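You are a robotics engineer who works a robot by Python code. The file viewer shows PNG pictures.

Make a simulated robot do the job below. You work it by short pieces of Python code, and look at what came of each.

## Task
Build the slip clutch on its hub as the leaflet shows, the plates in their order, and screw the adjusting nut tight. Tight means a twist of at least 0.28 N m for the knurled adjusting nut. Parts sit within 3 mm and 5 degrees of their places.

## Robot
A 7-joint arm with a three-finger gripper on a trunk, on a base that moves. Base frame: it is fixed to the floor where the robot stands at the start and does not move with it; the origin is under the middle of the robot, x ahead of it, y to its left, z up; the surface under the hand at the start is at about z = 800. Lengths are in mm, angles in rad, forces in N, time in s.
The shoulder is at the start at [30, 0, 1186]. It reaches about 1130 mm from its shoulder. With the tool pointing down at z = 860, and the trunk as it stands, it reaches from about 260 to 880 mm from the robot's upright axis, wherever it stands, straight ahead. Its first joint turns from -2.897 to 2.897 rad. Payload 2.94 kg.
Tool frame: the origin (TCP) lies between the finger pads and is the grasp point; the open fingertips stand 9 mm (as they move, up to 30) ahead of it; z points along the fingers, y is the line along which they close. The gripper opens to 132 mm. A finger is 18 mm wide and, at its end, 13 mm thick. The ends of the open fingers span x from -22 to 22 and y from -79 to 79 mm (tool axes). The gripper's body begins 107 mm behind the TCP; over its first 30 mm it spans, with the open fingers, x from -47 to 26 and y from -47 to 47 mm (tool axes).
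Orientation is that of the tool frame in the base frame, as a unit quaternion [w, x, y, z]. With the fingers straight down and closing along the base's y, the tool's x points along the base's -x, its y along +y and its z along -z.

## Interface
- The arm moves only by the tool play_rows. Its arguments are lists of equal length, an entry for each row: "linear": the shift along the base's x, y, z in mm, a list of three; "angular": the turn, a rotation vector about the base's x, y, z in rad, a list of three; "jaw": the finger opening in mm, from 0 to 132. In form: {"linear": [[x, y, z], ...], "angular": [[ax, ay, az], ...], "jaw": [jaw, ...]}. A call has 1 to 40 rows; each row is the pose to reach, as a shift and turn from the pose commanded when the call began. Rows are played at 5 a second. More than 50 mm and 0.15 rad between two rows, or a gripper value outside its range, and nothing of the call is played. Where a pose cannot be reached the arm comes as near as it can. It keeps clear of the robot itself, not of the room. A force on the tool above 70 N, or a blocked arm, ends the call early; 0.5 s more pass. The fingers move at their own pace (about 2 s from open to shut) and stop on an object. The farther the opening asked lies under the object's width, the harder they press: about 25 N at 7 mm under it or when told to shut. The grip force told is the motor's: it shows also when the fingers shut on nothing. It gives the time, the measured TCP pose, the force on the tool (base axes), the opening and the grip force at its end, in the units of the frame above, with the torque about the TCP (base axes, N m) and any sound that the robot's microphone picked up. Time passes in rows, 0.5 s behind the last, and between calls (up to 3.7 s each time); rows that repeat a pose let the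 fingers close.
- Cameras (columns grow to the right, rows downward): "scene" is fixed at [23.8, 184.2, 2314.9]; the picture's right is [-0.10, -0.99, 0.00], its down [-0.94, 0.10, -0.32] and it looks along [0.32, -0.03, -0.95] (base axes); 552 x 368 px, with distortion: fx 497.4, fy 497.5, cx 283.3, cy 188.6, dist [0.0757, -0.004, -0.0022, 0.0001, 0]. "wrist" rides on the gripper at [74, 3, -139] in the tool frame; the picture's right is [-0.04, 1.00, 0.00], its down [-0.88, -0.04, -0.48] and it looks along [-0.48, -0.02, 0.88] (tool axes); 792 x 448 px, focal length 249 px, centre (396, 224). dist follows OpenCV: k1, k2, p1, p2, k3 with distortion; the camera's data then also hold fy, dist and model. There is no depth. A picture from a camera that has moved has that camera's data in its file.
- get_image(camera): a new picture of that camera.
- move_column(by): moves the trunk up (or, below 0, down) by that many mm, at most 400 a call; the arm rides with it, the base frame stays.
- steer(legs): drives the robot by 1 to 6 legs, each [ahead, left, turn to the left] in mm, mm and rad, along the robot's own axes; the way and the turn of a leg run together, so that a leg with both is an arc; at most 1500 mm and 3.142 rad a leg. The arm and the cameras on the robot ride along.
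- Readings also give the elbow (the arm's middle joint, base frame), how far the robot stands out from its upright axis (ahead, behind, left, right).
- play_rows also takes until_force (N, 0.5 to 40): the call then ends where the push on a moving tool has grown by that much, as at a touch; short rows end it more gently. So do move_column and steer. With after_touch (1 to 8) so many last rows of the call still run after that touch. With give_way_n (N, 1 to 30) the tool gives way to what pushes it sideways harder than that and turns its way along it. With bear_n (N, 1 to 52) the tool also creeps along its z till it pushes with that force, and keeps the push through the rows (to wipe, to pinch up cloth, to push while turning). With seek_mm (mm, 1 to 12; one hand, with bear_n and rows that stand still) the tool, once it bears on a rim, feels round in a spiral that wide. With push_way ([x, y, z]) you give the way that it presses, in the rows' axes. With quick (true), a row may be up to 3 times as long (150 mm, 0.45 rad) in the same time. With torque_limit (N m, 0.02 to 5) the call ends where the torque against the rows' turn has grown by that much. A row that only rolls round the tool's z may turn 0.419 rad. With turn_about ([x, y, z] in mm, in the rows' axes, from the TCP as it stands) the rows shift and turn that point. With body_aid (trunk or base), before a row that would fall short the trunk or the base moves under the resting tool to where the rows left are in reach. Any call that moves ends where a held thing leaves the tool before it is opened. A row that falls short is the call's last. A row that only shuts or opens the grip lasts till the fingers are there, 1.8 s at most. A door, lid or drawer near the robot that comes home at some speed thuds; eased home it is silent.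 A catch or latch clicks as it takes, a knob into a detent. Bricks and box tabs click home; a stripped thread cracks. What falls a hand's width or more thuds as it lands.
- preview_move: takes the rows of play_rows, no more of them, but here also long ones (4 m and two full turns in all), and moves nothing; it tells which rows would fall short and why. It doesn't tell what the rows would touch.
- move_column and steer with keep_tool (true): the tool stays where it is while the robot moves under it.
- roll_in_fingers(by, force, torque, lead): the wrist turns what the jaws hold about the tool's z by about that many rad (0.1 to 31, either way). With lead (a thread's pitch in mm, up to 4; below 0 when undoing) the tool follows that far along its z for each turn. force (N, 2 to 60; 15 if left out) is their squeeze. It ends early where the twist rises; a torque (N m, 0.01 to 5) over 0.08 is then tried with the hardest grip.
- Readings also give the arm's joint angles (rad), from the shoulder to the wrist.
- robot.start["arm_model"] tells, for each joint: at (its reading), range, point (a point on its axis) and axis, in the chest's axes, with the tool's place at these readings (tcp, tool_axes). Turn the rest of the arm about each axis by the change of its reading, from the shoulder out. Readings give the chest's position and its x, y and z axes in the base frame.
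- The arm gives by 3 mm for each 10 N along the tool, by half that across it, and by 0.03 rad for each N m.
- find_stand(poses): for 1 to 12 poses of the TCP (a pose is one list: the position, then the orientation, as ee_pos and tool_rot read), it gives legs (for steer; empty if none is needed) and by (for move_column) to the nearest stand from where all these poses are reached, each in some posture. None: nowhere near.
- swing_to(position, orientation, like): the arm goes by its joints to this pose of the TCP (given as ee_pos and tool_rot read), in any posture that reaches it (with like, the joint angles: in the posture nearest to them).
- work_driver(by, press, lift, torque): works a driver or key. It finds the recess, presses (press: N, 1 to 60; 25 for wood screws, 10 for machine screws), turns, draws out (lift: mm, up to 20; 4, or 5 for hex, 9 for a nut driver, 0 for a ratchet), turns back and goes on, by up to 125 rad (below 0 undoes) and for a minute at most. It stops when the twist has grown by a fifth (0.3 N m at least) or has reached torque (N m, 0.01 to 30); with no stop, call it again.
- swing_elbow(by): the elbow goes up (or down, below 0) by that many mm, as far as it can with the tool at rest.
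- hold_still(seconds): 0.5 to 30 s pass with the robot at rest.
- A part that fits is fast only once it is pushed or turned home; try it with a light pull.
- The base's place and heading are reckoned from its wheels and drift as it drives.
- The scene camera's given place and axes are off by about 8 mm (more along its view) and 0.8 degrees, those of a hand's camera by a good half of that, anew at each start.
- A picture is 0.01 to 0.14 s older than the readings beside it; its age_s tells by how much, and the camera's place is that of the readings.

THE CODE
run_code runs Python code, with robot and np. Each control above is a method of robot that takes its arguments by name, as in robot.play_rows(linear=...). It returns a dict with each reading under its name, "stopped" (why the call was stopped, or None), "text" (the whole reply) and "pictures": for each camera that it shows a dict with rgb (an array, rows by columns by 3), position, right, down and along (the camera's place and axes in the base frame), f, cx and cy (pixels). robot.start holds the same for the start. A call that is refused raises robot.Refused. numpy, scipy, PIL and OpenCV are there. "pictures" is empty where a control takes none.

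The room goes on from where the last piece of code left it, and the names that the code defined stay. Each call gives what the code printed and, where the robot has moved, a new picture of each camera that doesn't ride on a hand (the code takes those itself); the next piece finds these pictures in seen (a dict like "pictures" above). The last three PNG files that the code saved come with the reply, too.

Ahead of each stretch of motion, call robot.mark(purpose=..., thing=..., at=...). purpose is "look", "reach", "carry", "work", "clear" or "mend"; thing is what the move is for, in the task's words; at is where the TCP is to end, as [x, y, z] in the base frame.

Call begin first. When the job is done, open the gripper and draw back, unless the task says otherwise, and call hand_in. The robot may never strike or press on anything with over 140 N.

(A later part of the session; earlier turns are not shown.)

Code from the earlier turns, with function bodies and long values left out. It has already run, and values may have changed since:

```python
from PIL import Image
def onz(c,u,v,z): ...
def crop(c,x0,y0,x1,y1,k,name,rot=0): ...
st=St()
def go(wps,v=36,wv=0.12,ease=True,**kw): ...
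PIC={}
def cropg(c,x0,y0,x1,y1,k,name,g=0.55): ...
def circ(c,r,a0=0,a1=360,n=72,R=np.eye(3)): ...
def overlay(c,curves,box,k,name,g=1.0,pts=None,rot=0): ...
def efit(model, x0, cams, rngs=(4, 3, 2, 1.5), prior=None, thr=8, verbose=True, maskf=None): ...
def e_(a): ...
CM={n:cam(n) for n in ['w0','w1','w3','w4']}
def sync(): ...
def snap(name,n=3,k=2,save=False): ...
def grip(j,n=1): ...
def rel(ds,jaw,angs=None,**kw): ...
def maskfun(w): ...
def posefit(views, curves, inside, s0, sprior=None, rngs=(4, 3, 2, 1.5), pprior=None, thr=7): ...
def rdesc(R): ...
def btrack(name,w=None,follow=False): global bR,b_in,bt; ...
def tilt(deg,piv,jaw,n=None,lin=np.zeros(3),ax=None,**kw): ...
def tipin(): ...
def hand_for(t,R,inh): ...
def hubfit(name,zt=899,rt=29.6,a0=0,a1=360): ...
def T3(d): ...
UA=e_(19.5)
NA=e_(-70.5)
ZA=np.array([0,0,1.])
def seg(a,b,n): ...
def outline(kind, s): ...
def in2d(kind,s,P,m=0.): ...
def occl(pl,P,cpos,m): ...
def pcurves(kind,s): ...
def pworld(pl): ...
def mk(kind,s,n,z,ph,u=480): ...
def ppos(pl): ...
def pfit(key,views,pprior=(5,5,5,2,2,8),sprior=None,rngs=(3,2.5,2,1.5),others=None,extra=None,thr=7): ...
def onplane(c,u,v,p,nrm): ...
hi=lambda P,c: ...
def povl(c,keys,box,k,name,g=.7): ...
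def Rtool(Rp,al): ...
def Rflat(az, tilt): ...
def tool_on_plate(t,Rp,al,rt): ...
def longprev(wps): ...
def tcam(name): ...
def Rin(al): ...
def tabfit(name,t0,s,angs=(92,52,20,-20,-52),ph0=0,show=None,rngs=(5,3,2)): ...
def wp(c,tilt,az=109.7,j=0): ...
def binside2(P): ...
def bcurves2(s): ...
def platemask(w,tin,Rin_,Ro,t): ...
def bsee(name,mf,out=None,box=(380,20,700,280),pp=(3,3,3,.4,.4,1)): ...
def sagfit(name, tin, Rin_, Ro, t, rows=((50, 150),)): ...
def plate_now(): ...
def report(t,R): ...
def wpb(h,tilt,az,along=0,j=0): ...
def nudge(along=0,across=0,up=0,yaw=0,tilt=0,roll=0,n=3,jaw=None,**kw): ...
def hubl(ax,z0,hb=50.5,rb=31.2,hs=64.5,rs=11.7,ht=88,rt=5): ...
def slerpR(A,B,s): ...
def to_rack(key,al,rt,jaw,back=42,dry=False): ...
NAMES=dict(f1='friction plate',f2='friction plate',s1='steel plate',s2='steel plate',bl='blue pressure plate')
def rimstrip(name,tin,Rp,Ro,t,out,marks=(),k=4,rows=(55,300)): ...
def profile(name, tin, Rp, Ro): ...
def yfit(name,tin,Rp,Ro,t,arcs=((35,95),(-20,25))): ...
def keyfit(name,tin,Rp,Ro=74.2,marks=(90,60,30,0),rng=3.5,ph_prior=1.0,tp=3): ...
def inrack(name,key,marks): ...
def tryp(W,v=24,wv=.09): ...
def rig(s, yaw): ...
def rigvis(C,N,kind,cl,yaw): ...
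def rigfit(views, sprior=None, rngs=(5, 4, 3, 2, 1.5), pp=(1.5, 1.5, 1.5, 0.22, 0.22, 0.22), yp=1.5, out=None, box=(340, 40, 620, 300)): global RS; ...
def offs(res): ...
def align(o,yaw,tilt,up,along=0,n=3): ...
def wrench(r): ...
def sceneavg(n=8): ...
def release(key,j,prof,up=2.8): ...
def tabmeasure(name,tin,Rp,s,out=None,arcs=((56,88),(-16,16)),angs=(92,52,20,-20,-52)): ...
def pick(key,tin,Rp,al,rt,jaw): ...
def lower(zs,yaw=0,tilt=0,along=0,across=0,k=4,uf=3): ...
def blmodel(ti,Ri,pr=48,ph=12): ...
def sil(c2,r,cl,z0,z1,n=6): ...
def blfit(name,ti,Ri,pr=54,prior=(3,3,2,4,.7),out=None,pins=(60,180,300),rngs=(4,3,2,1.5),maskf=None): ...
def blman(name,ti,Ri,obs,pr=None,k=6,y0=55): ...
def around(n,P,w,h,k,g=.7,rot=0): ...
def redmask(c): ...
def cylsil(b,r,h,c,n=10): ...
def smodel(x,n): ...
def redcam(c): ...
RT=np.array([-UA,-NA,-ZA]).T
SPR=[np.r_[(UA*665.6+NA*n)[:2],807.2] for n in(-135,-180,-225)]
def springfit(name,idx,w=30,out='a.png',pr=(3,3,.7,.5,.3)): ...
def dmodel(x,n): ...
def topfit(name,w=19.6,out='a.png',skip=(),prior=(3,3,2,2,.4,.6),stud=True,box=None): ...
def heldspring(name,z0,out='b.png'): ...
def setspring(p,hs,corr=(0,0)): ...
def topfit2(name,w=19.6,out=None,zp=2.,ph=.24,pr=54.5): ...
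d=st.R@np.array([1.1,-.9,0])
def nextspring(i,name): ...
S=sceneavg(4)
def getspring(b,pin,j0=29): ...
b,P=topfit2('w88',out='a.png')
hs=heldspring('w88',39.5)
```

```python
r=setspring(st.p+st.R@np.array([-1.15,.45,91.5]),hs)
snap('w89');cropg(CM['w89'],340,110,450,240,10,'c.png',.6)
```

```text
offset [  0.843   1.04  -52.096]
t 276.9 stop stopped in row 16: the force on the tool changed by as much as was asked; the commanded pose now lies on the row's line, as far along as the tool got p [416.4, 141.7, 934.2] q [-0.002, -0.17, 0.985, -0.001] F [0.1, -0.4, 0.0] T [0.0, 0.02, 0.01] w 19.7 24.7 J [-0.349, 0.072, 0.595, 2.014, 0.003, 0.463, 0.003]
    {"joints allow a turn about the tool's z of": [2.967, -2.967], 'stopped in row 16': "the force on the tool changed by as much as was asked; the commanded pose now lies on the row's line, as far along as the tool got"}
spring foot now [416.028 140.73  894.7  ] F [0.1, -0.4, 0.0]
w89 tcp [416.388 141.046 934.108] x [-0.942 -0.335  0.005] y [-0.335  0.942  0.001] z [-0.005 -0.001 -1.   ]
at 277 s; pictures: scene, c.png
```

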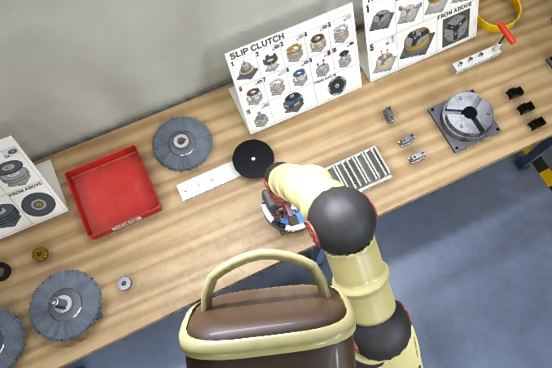

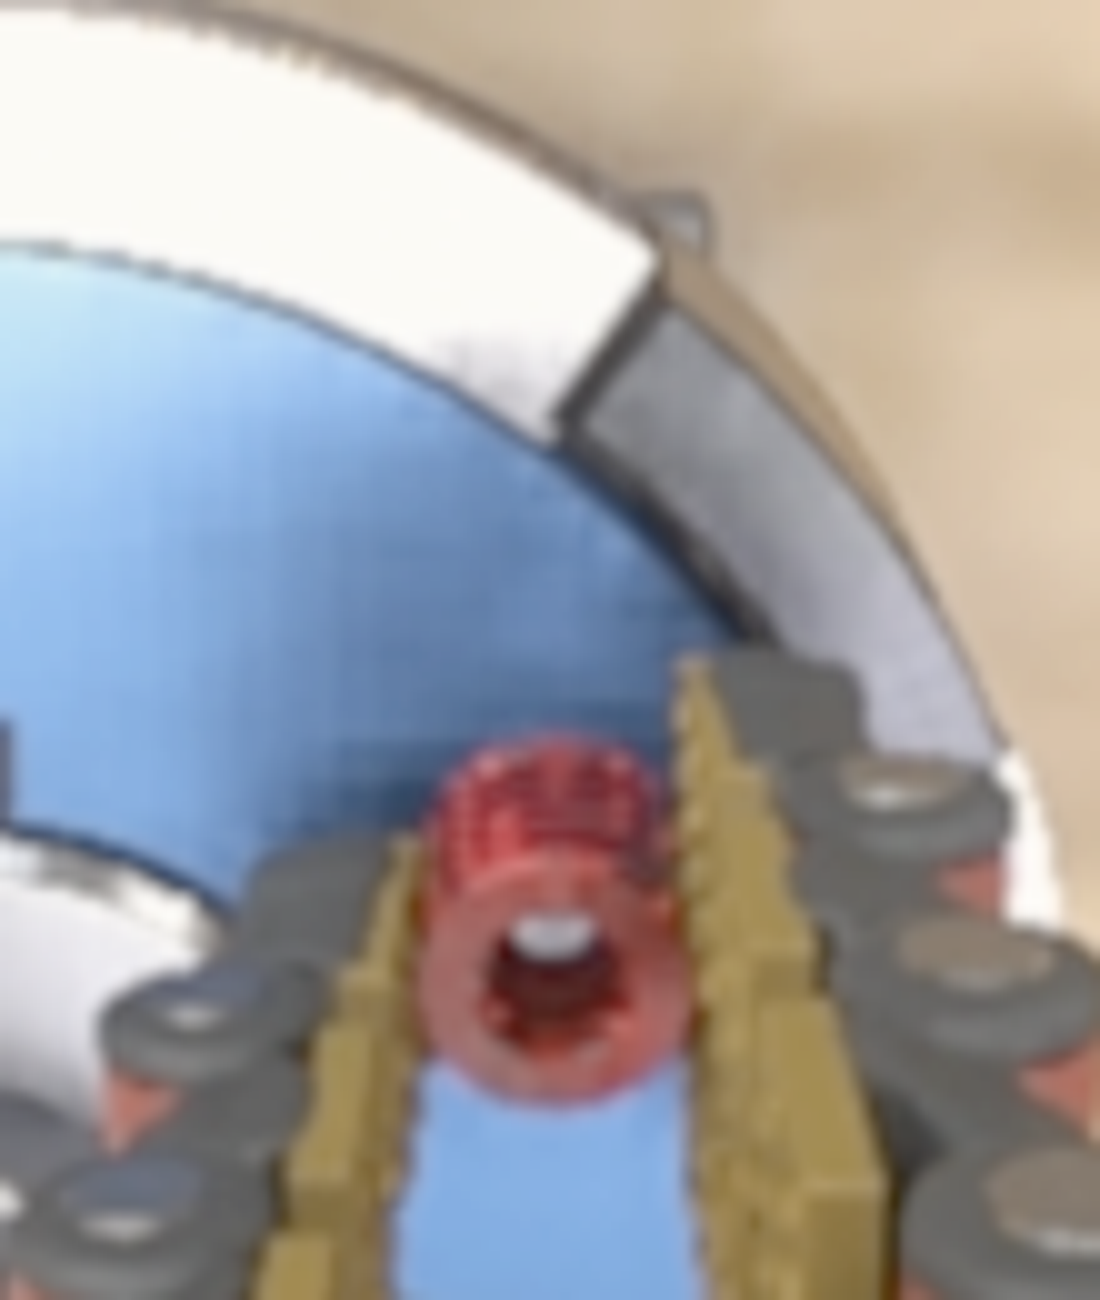

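```python
DK=np.array([632.4,208.3,824.])
Image.fromarray(np.vstack([np.hstack([around(n,DK,45,75,5,g=.45) for n in ns]) for ns in (('w39','w60','w72'),('w34','w58','w79'))])).save('a.png')
cropg(CM['w9'],0,215,150,370,9,'b.png',.4)
cropg(CM['w13'],0,215,150,370,9,'c.png',.4)
```

```text
at 277 s; pictures: a.png, b.png, c.png
```

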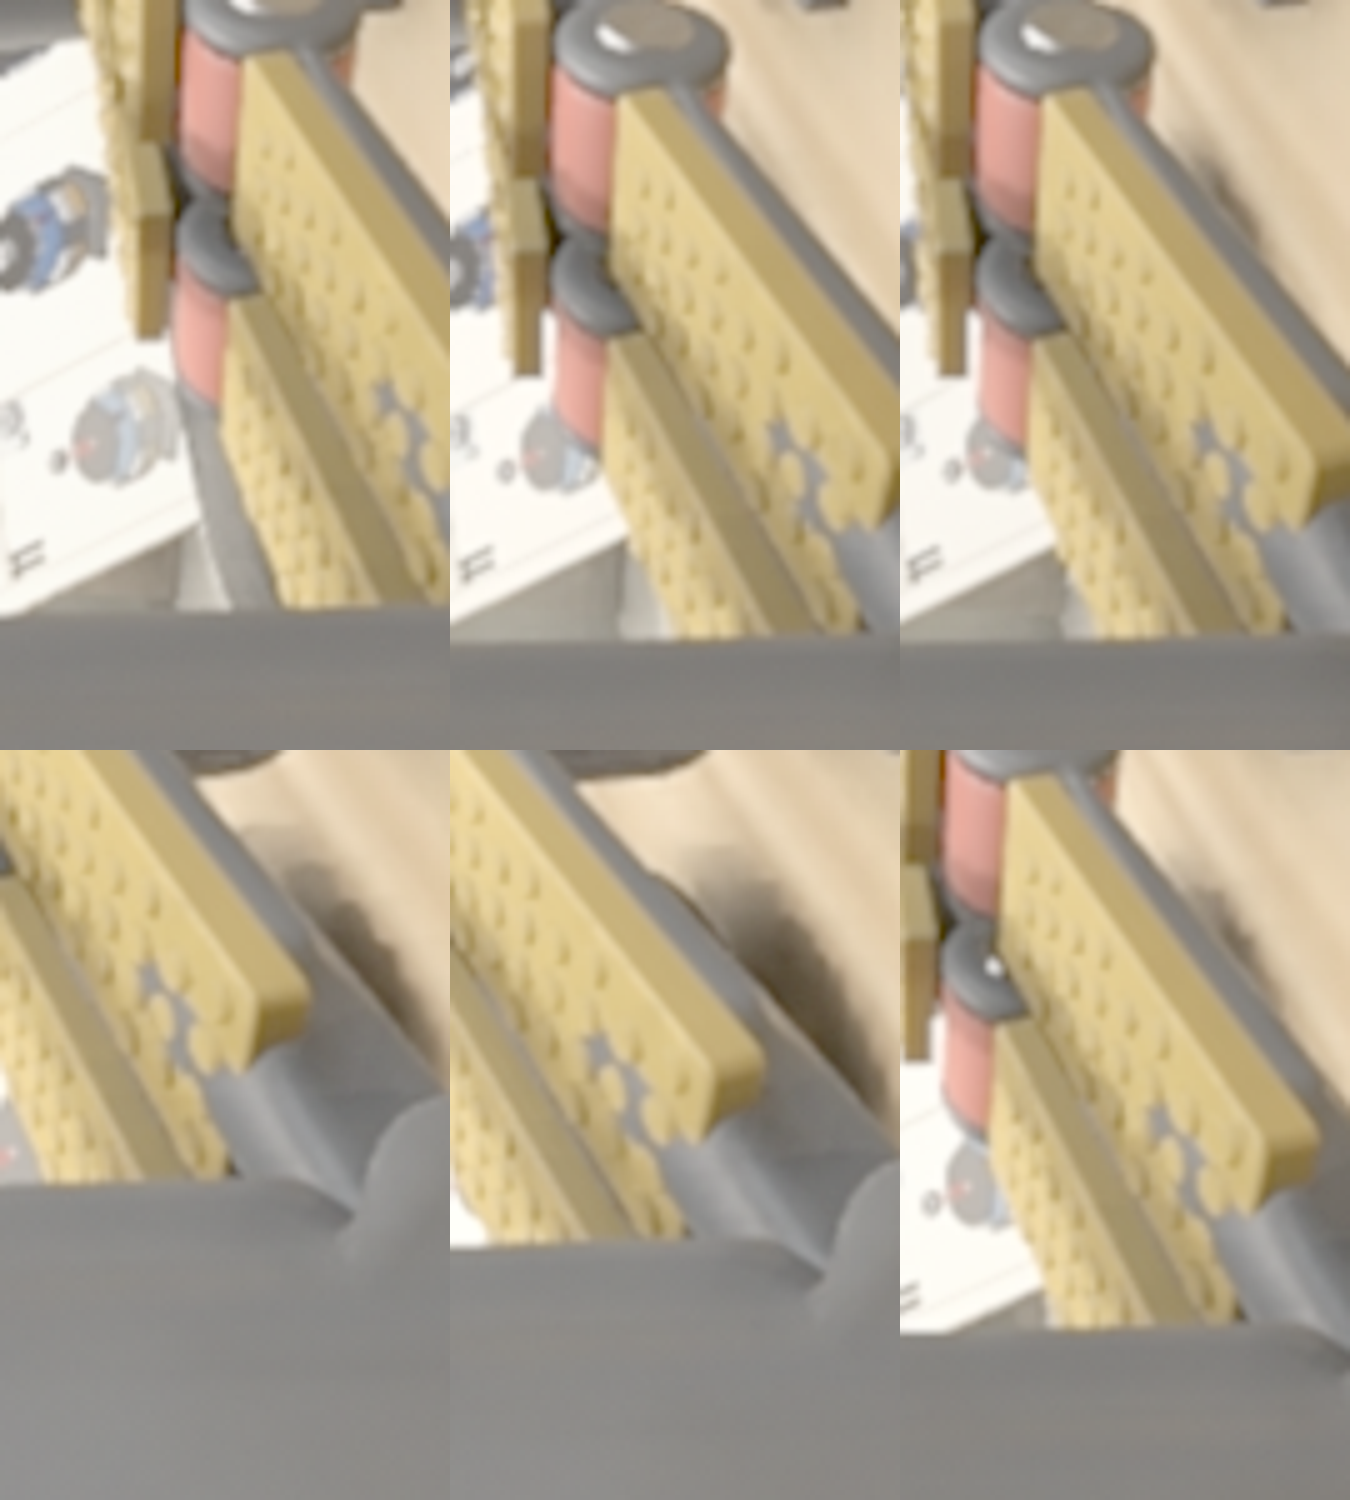

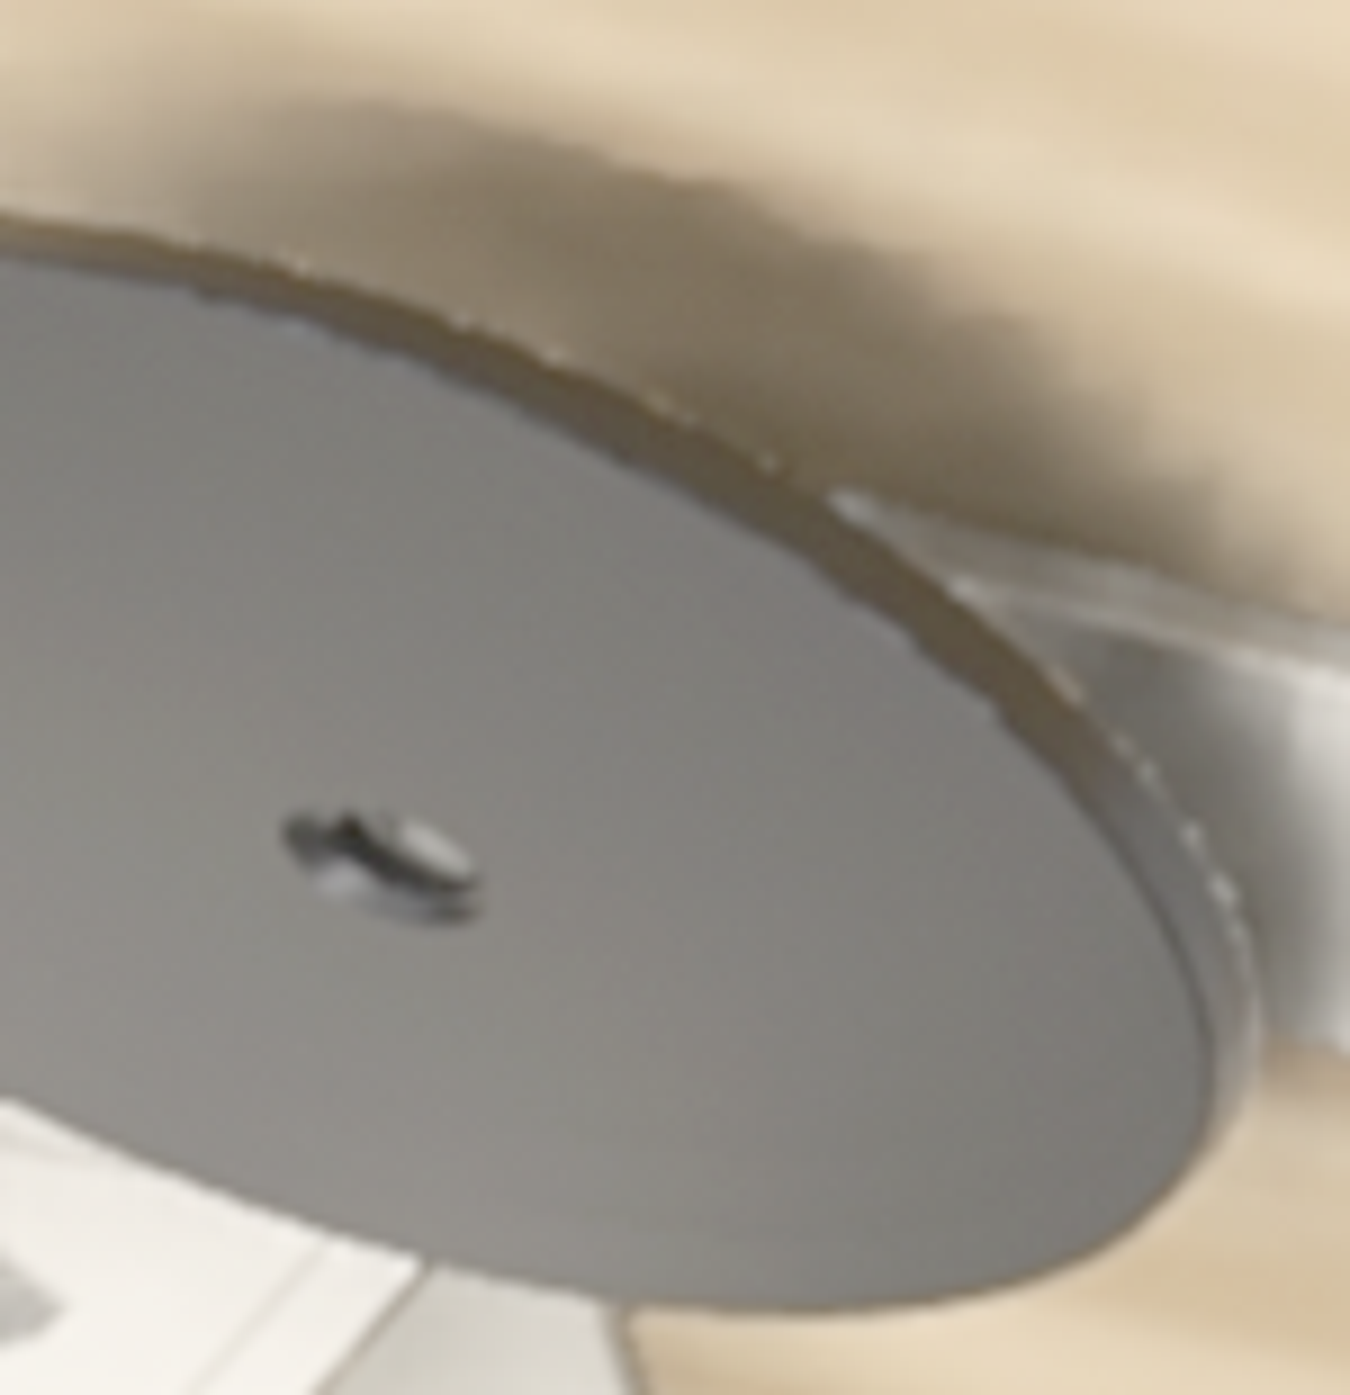

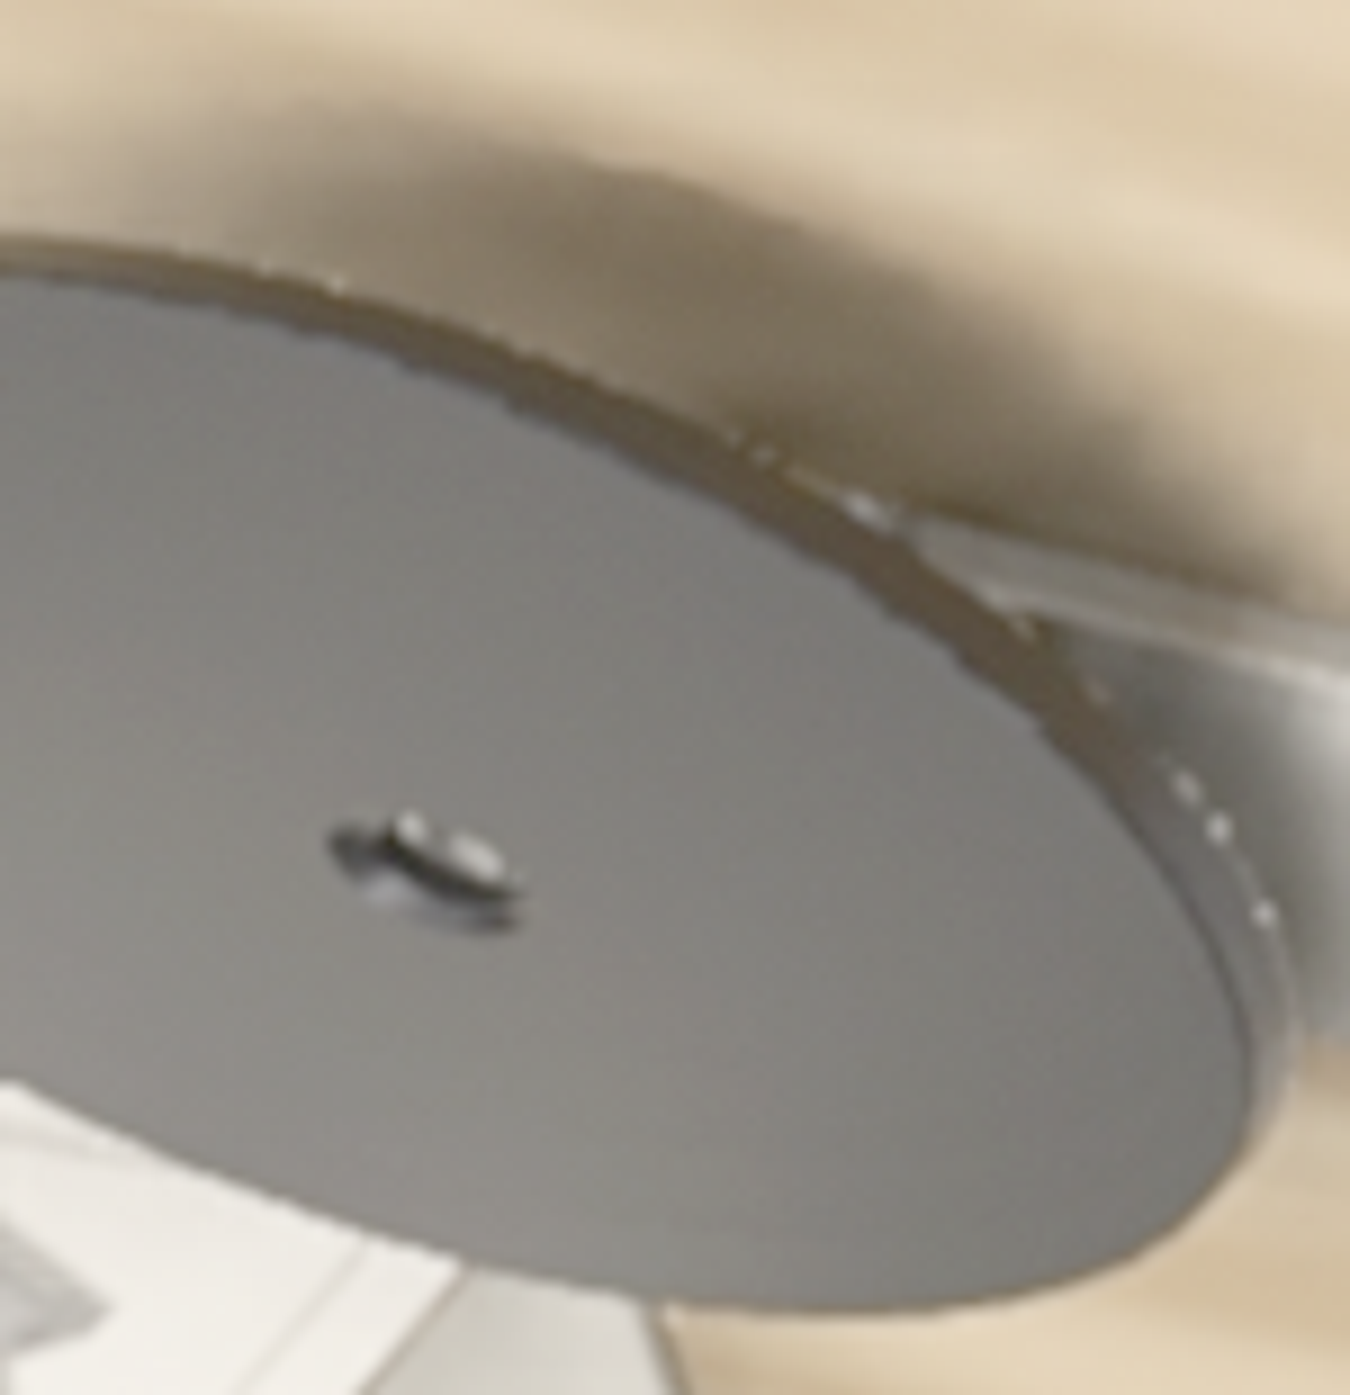

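```python
names=['w80','w83','w87','w8','w9','w13','w3','w57','w75','w28','w1','w45','w61','w67','w88','w24']
MK={n:maskfun(PIC[n].get('w',30) if False else {'w8':132,'w9':100,'w13':100,'w3':100,'w1':100,'w24':100}.get(n,20)) for n in names}
def darkcam(c):
    d={k:v for k,v in c.items() if k!='_f'};a=c['rgb'].astype(float)/255;d['rgb']=(255*a**.8).astype(np.uint8);return d
def dmodel2(x,n):
    i=names.index(n);c=CM[n];b=np.array(x[:3])+x[5+3*i:8+3*i];d=c['position']-b;a=np.degrees(np.arctan2(d[1],d[0]))
    L=[circ(b,x[3],a+95,a+265,40),circ(b-[0,0,x[4]],x[3],a-70,a+70,30)]
    if n in('w8','w9','w13'): L.append(circ(b,x[3],a-70,a+70,30))
    return L
x0=np.r_[632.4,208.3,826.2,66.9,4.8,np.zeros(3*len(names))]
xd=efit(dmodel2,x0,{n:darkcam(CM[n]) for n in names},rngs=(3,2.5,2,1.5),prior=np.r_[5,5,5,5,1.5,np.full(3*len(names),.6)],thr=8,verbose=False)
print(xd[:5]);print(np.round(xd[5:].reshape(-1,3),1).tolist())
c=CM['w9'];i=names.index('w9');overlay(c,dmodel2(xd,'w9')+[circ(xd[:3]+xd[5+3*i:8+3*i],7.5)],(0,215,150,370),9,'b.png',.45)
i=names.index('w80');overlay(CM['w80'],dmodel2(xd,'w80')+[circ(xd[:3]+xd[5+3*i:8+3*i],7.5)],(120,95,320,270),7,'a.png',.45)
# rack extent and strip height
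for uv in ((235,355),(592,345),(128,163),(545,133),(160,147),(265,358)):
    for z in (815,852):
        p=onz(CM['w81'],uv[0]/2,uv[1]/2,z);print(uv,z,round(p@UA),round(p@NA),end=' | ')
    print()
```

```text
[632.52  210.227 825.77   67.044   5.061]
[[-0.3, -0.2, 1.2], [-1.4, 0.6, 2.2], [-0.5, 0.2, 2.3], [-1.6, 0.4, 2.2], [-3.7, 2.6, 3.6], [-4.6, 2.5, 3.6], [0.4, -2.5, -0.0], [0.8, 0.2, -1.6], [-1.9, -0.1, -0.9], [1.9, -1.1, -3.4], [0.3, -1.6, -0.6], [2.7, 0.1, 0.1], [2.7, -0.1, -0.3], [0.1, 0.1, -2.2], [2.9, -1.8, 0.2], [-0.1, -2.2, 0.1]]
(235, 355) 815 538 419 | (235, 355) 852 527 376 | 
(592, 345) 815 538 184 | (592, 345) 852 527 168 | 
(128, 163) 815 428 416 | (128, 163) 852 430 373 | 
(545, 133) 815 421 183 | (545, 133) 852 424 167 | 
(160, 147) 815 422 394 | (160, 147) 852 424 354 | 
(265, 358) 815 540 401 | (265, 358) 852 529 360 |
at 277 s; pictures: b.png, a.png
```

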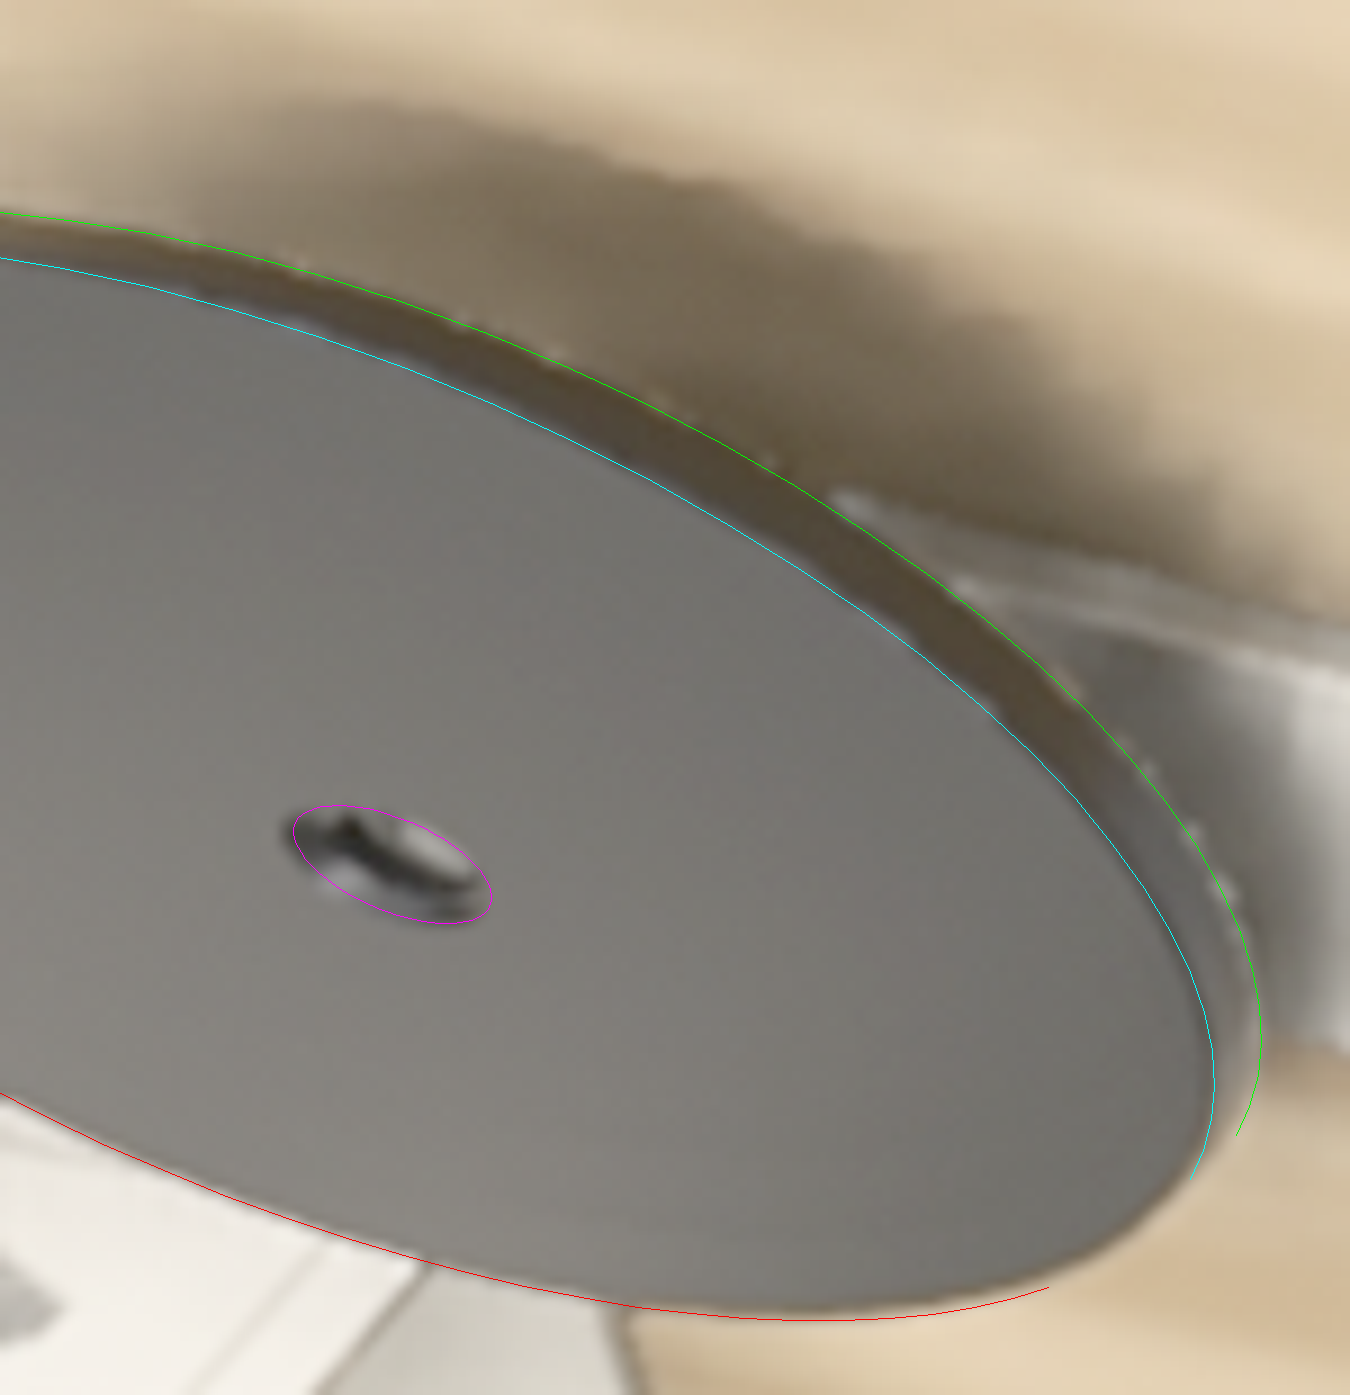

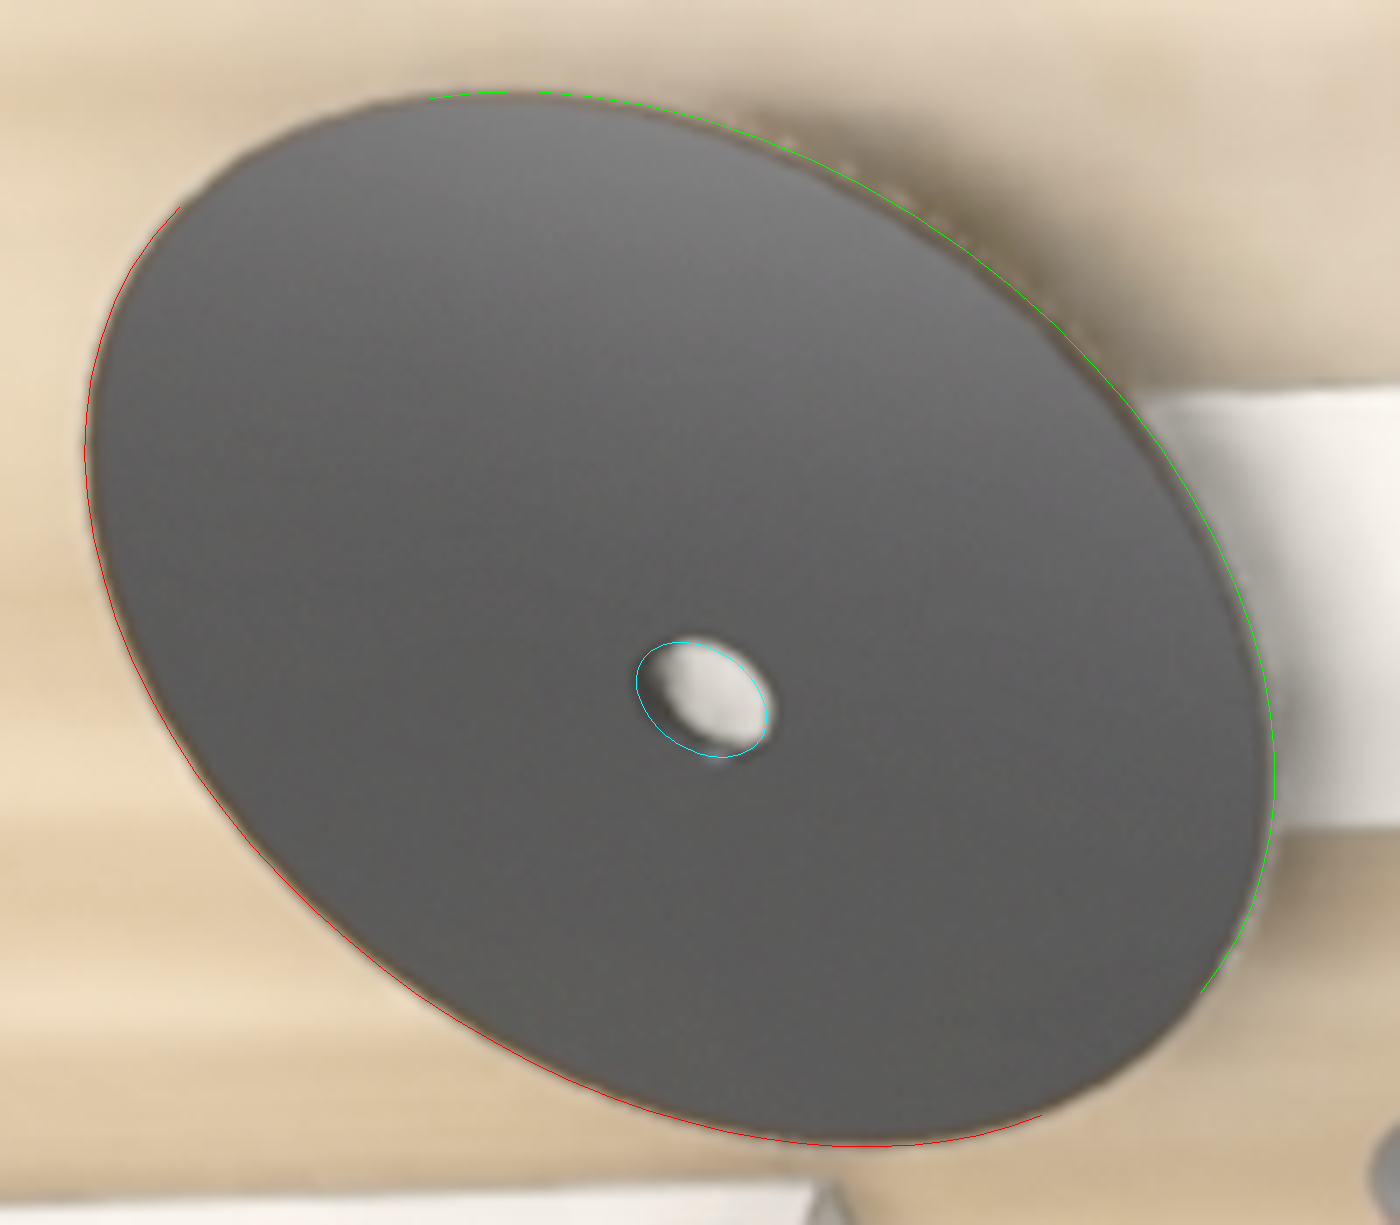

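```python
NAMES['dk']='black spring disc'
def Rside(az,th):   # hand stands at azimuth az from the thing, single finger below, nose down by th
    t=np.radians(th);z=-np.cos(t)*e_(az)-np.sin(t)*ZA;y=-np.sin(t)*e_(az)+np.cos(t)*ZA;return np.array([np.cross(y,z),y,z]).T
DC=np.array([632.3,210.1,824.3]);AZ=-68.;RS_=Rside(AZ,14);JD=36
edge=DC+e_(AZ)*67-ZA*2.5
pg=edge+RS_@np.array([0,JD/2-1.4,19.5-29.6]);pre=pg-RS_[:,2]*34+ZA*6
print(pg,pre,RS_)
p0=st.p.copy()
w=[(p0+[0,0,38],RT,29),(p0+[14,-2,62],slerpR(RT,RS_,.05),29),([590,95,985],slerpR(RT,RS_,.55),JD),(pre+[-4,0,45],slerpR(RT,RS_,.97),JD),(pre,RS_,JD)]
n,tx=tryp(w,32,.11);print(n,tx);assert 'every' in tx
robot.mark(purpose='clear',thing='spring',at=(st.p+[0,0,45]).round().tolist())
grip(29)
robot.mark(purpose='reach',thing=NAMES['dk'],at=pg.round().tolist())
go(w,v=32,wv=.11)
snap('w90',save=True)
S=sceneavg(4);crop(S,220,90,440,250,6,'s.png')
```

```text
[659.565 142.616 840.35 ] [671.924 112.028 854.576] [[-0.927 -0.091 -0.363]
 [-0.375  0.224  0.9  ]
 [ 0.     0.97  -0.242]]
17 every row is in reach
t 277.9 stop None p [416.3, 141.8, 933.7] q [-0.002, -0.17, 0.985, -0.001] F [0.1, -0.1, -0.3] T [0.04, -0.01, 0.0] w 29.8 0.1 J [-0.349, 0.073, 0.595, 2.014, 0.002, 0.461, 0.005]
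    {'mean force': [0.27, 0.22, 0.21], "joints allow a turn about the tool's z of": [2.967, -2.967]}
t 282.4 stop None p [673.0, 111.8, 854.4] q [-0.115, -0.149, 0.774, 0.605] F [-0.1, -0.7, 0.0] T [0.03, 0.0, 0.03] w 35.7 0.0 J [0.175, 1.278, 0.302, 0.829, 0.991, 1.731, -0.965]
    {"joints allow a turn about the tool's z of": [3.84, -2.094]}
w90 tcp [673.008 113.908 854.065] x [-0.929 -0.371 -0.   ] y [-0.09   0.224  0.97 ] z [-0.36   0.901 -0.241]
at 282 s; pictures: scene, w90.png, s.png
```

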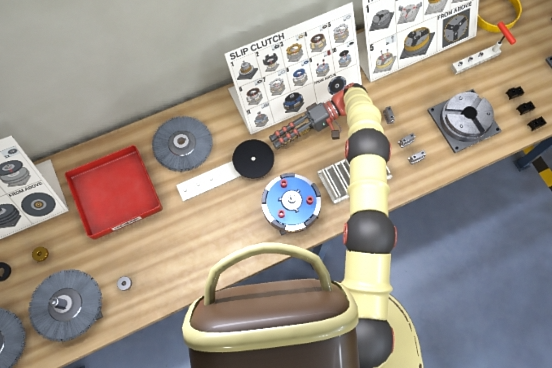

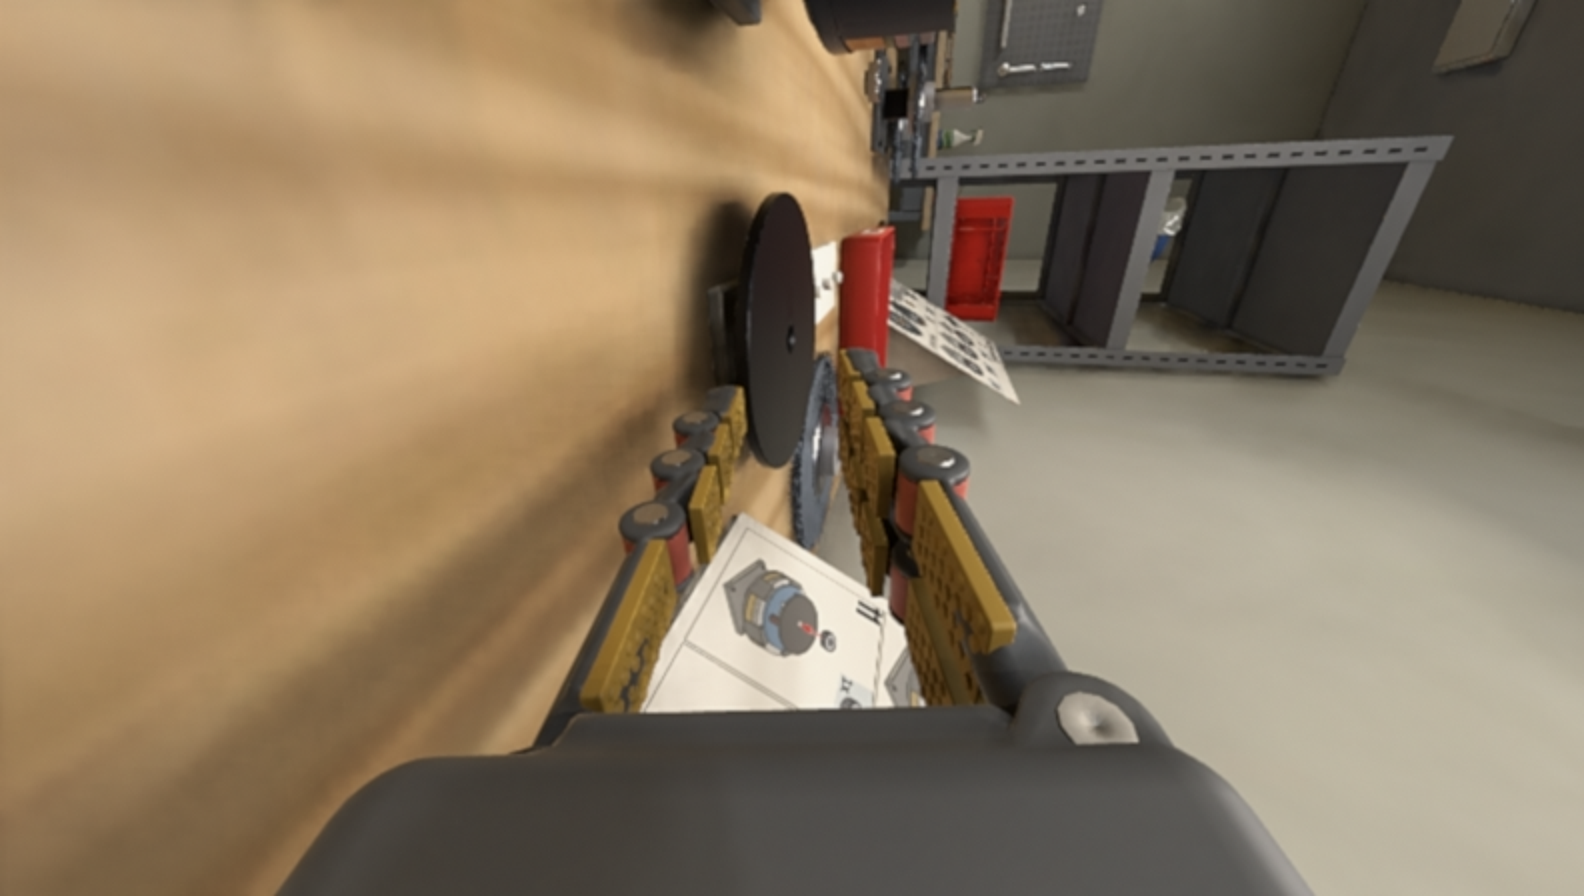

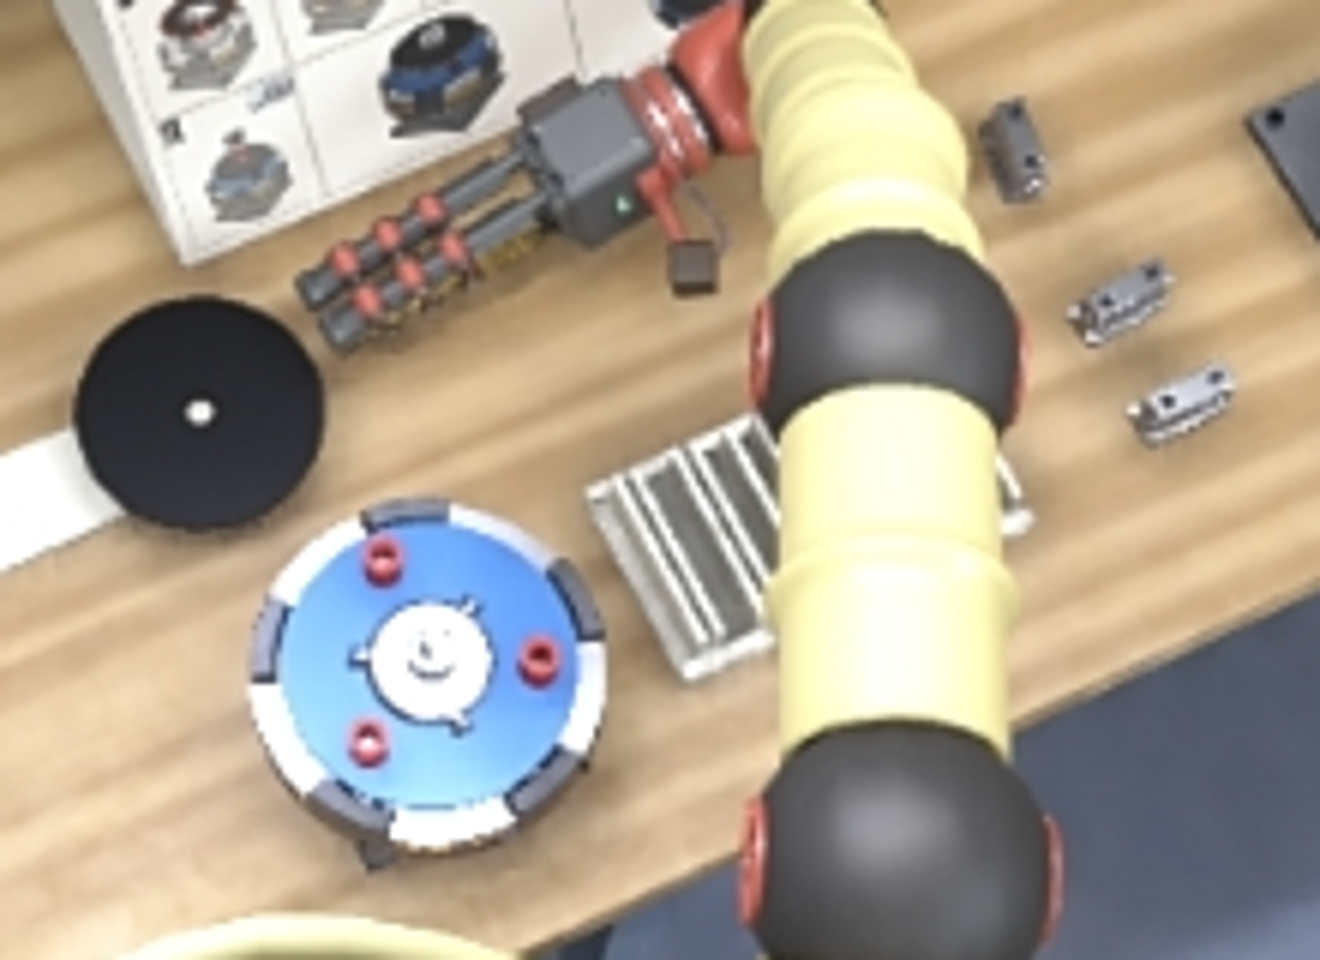

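```python
c=CM['w90'];mf=maskfun(36)
def dm3(x,n):
    b=DC+x[:3];d=c['position']-b;a=np.degrees(np.arctan2(d[1],d[0]))
    return [circ(b+[0,0,2.5],67,a+85,a+275,60),circ(b-[0,0,2.5],67,a-72,a+72,40),circ(b+[0,0,2.5],67,a-70,a+70,40)]
x=efit(dm3,[0,0,0],{'w90':darkcam(c)},rngs=(3,2.5,2,1.5),prior=[2,2,2],thr=6,maskf=mf)
DC2=DC+x;edge=DC2+e_(AZ)*67-ZA*2.5;print(DC2,'centre in tool',st.R.T@(DC2-st.p),'edge in tool',st.R.T@(edge-st.p))
L=dm3(x,0)+[circ(DC2+[0,0,2.5],7.5)]
w=35.7
for s,xs_ in((-1,(-9,9)),(1,(4,22))):
    L.append(np.array([[xs_[1],s*w/2,-20],[xs_[1],s*w/2,29.6],[xs_[0],s*w/2,29.6],[xs_[0],s*w/2,-20]])@st.R.T+st.p)
overlay(c,L,(330,85,450,260),8,'a.png',.45)
for uv,z in (((709,288),800.8),((721,288),806.9),((714,388),800.8)):
    p=onz(c,uv[0]/2-.25,uv[1]/2-.25,z);print(uv,z,(p-DC2)@UA,(p-DC2)@NA)
```

```text
fit [ 0.239  1.313 -0.292] n 115 med 0.28 sd [0.147 0.41  0.121]
[632.539 211.413 824.008] centre in tool [  1.391  -3.677 109.695] edge in tool [  1.149 -22.282  45.282]
(709, 288) 800.8 -30.304664131597043 37.33943253467402
(721, 288) 806.9 -30.590087197412167 38.57891316579664
(714, 388) 800.8 13.99915330479768 42.11649161862635
at 282 s; pictures: a.png
```

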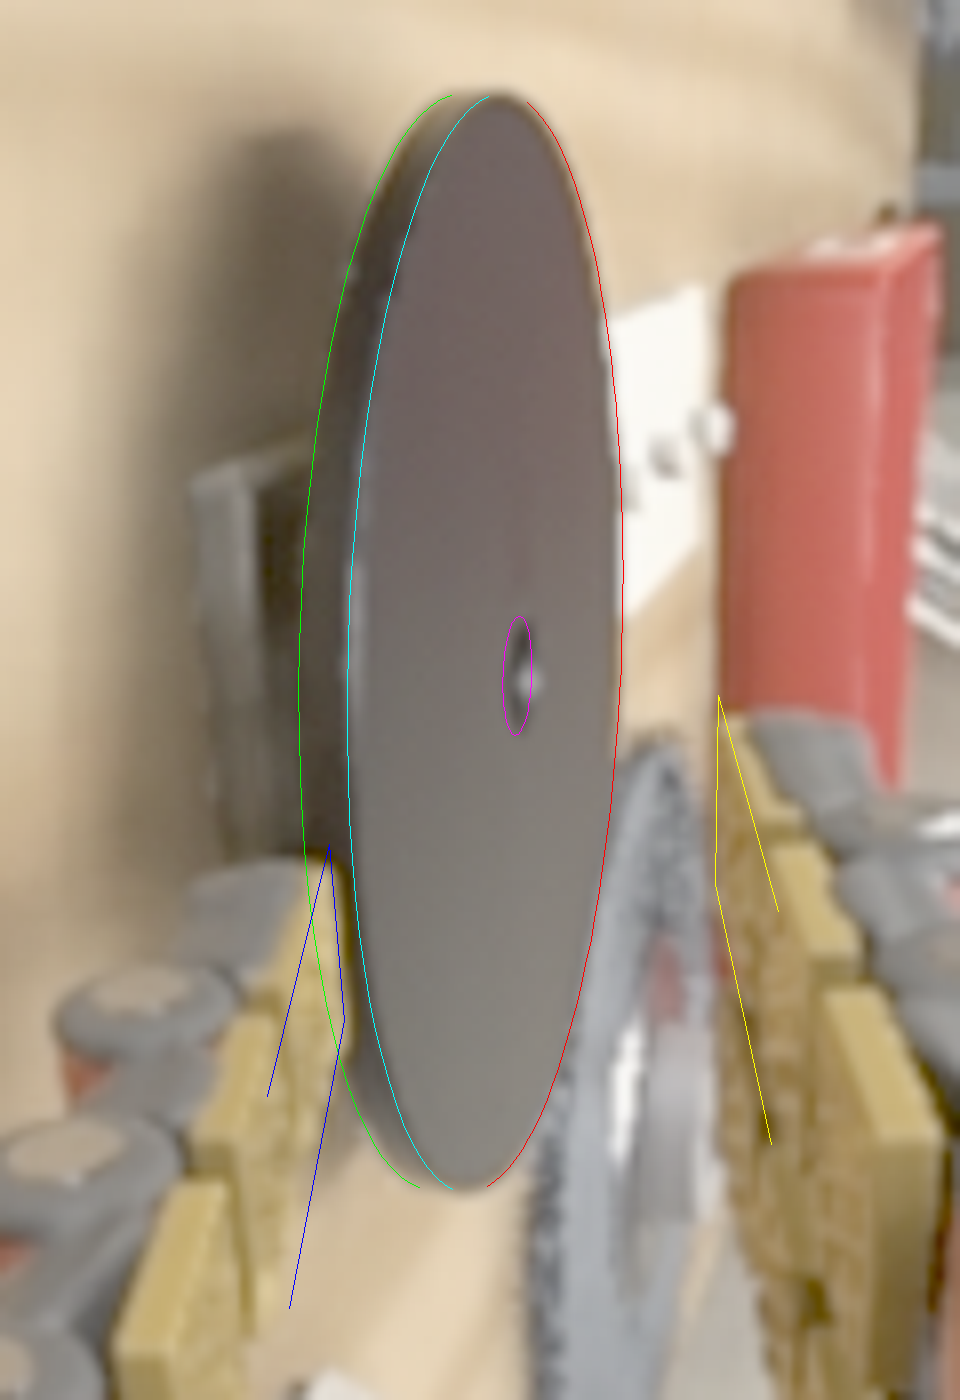

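```python
ds=[st.R@np.array(v) for v in [(.4,-2,1.5),(.8,-4.5,4),(1.1,-6.3,7),(1.1,-6.3,10)]+[(1.1,-6.3,z) for z in np.arange(12.6,36.3,2.6)]]
r=rel(ds,JD,until_force=3)
snap('w91');c=CM['w91']
x=efit(dm3,x,{'w91':darkcam(c)},rngs=(3,2.5,2,1.5),prior=[2,2,2],thr=6,maskf=mf)
DC2=DC+x;edge=DC2+e_(AZ)*67-ZA*2.5;print(DC2,'centre in tool',st.R.T@(DC2-st.p),'edge in tool',st.R.T@(edge-st.p))
overlay(c,dm3(x,0),(320,85,450,280),7,'a.png',.45)
```

```text
t 285.5 stop None p [658.3, 143.1, 839.4] q [-0.115, -0.149, 0.773, 0.606] F [1.0, 0.7, -0.2] T [0.0, -0.04, 0.0] w 35.7 0.0 J [0.138, 1.253, 0.34, 0.873, 1.014, 1.681, -1.0]
    {"joints allow a turn about the tool's z of": [4.014, -2.094]}
w91 tcp [659.167 142.122 838.403] x [-0.928 -0.372 -0.001] y [-0.09   0.224  0.97 ] z [-0.36   0.901 -0.241]
fit [ 0.371 -0.6   -1.025] n 128 med 0.29 sd [0.107 0.312 0.113]
[632.671 209.5   823.275] centre in tool [-0.424  2.786 73.91 ] edge in tool [ -0.646 -15.805   9.493]
at 286 s; pictures: scene, a.png
```

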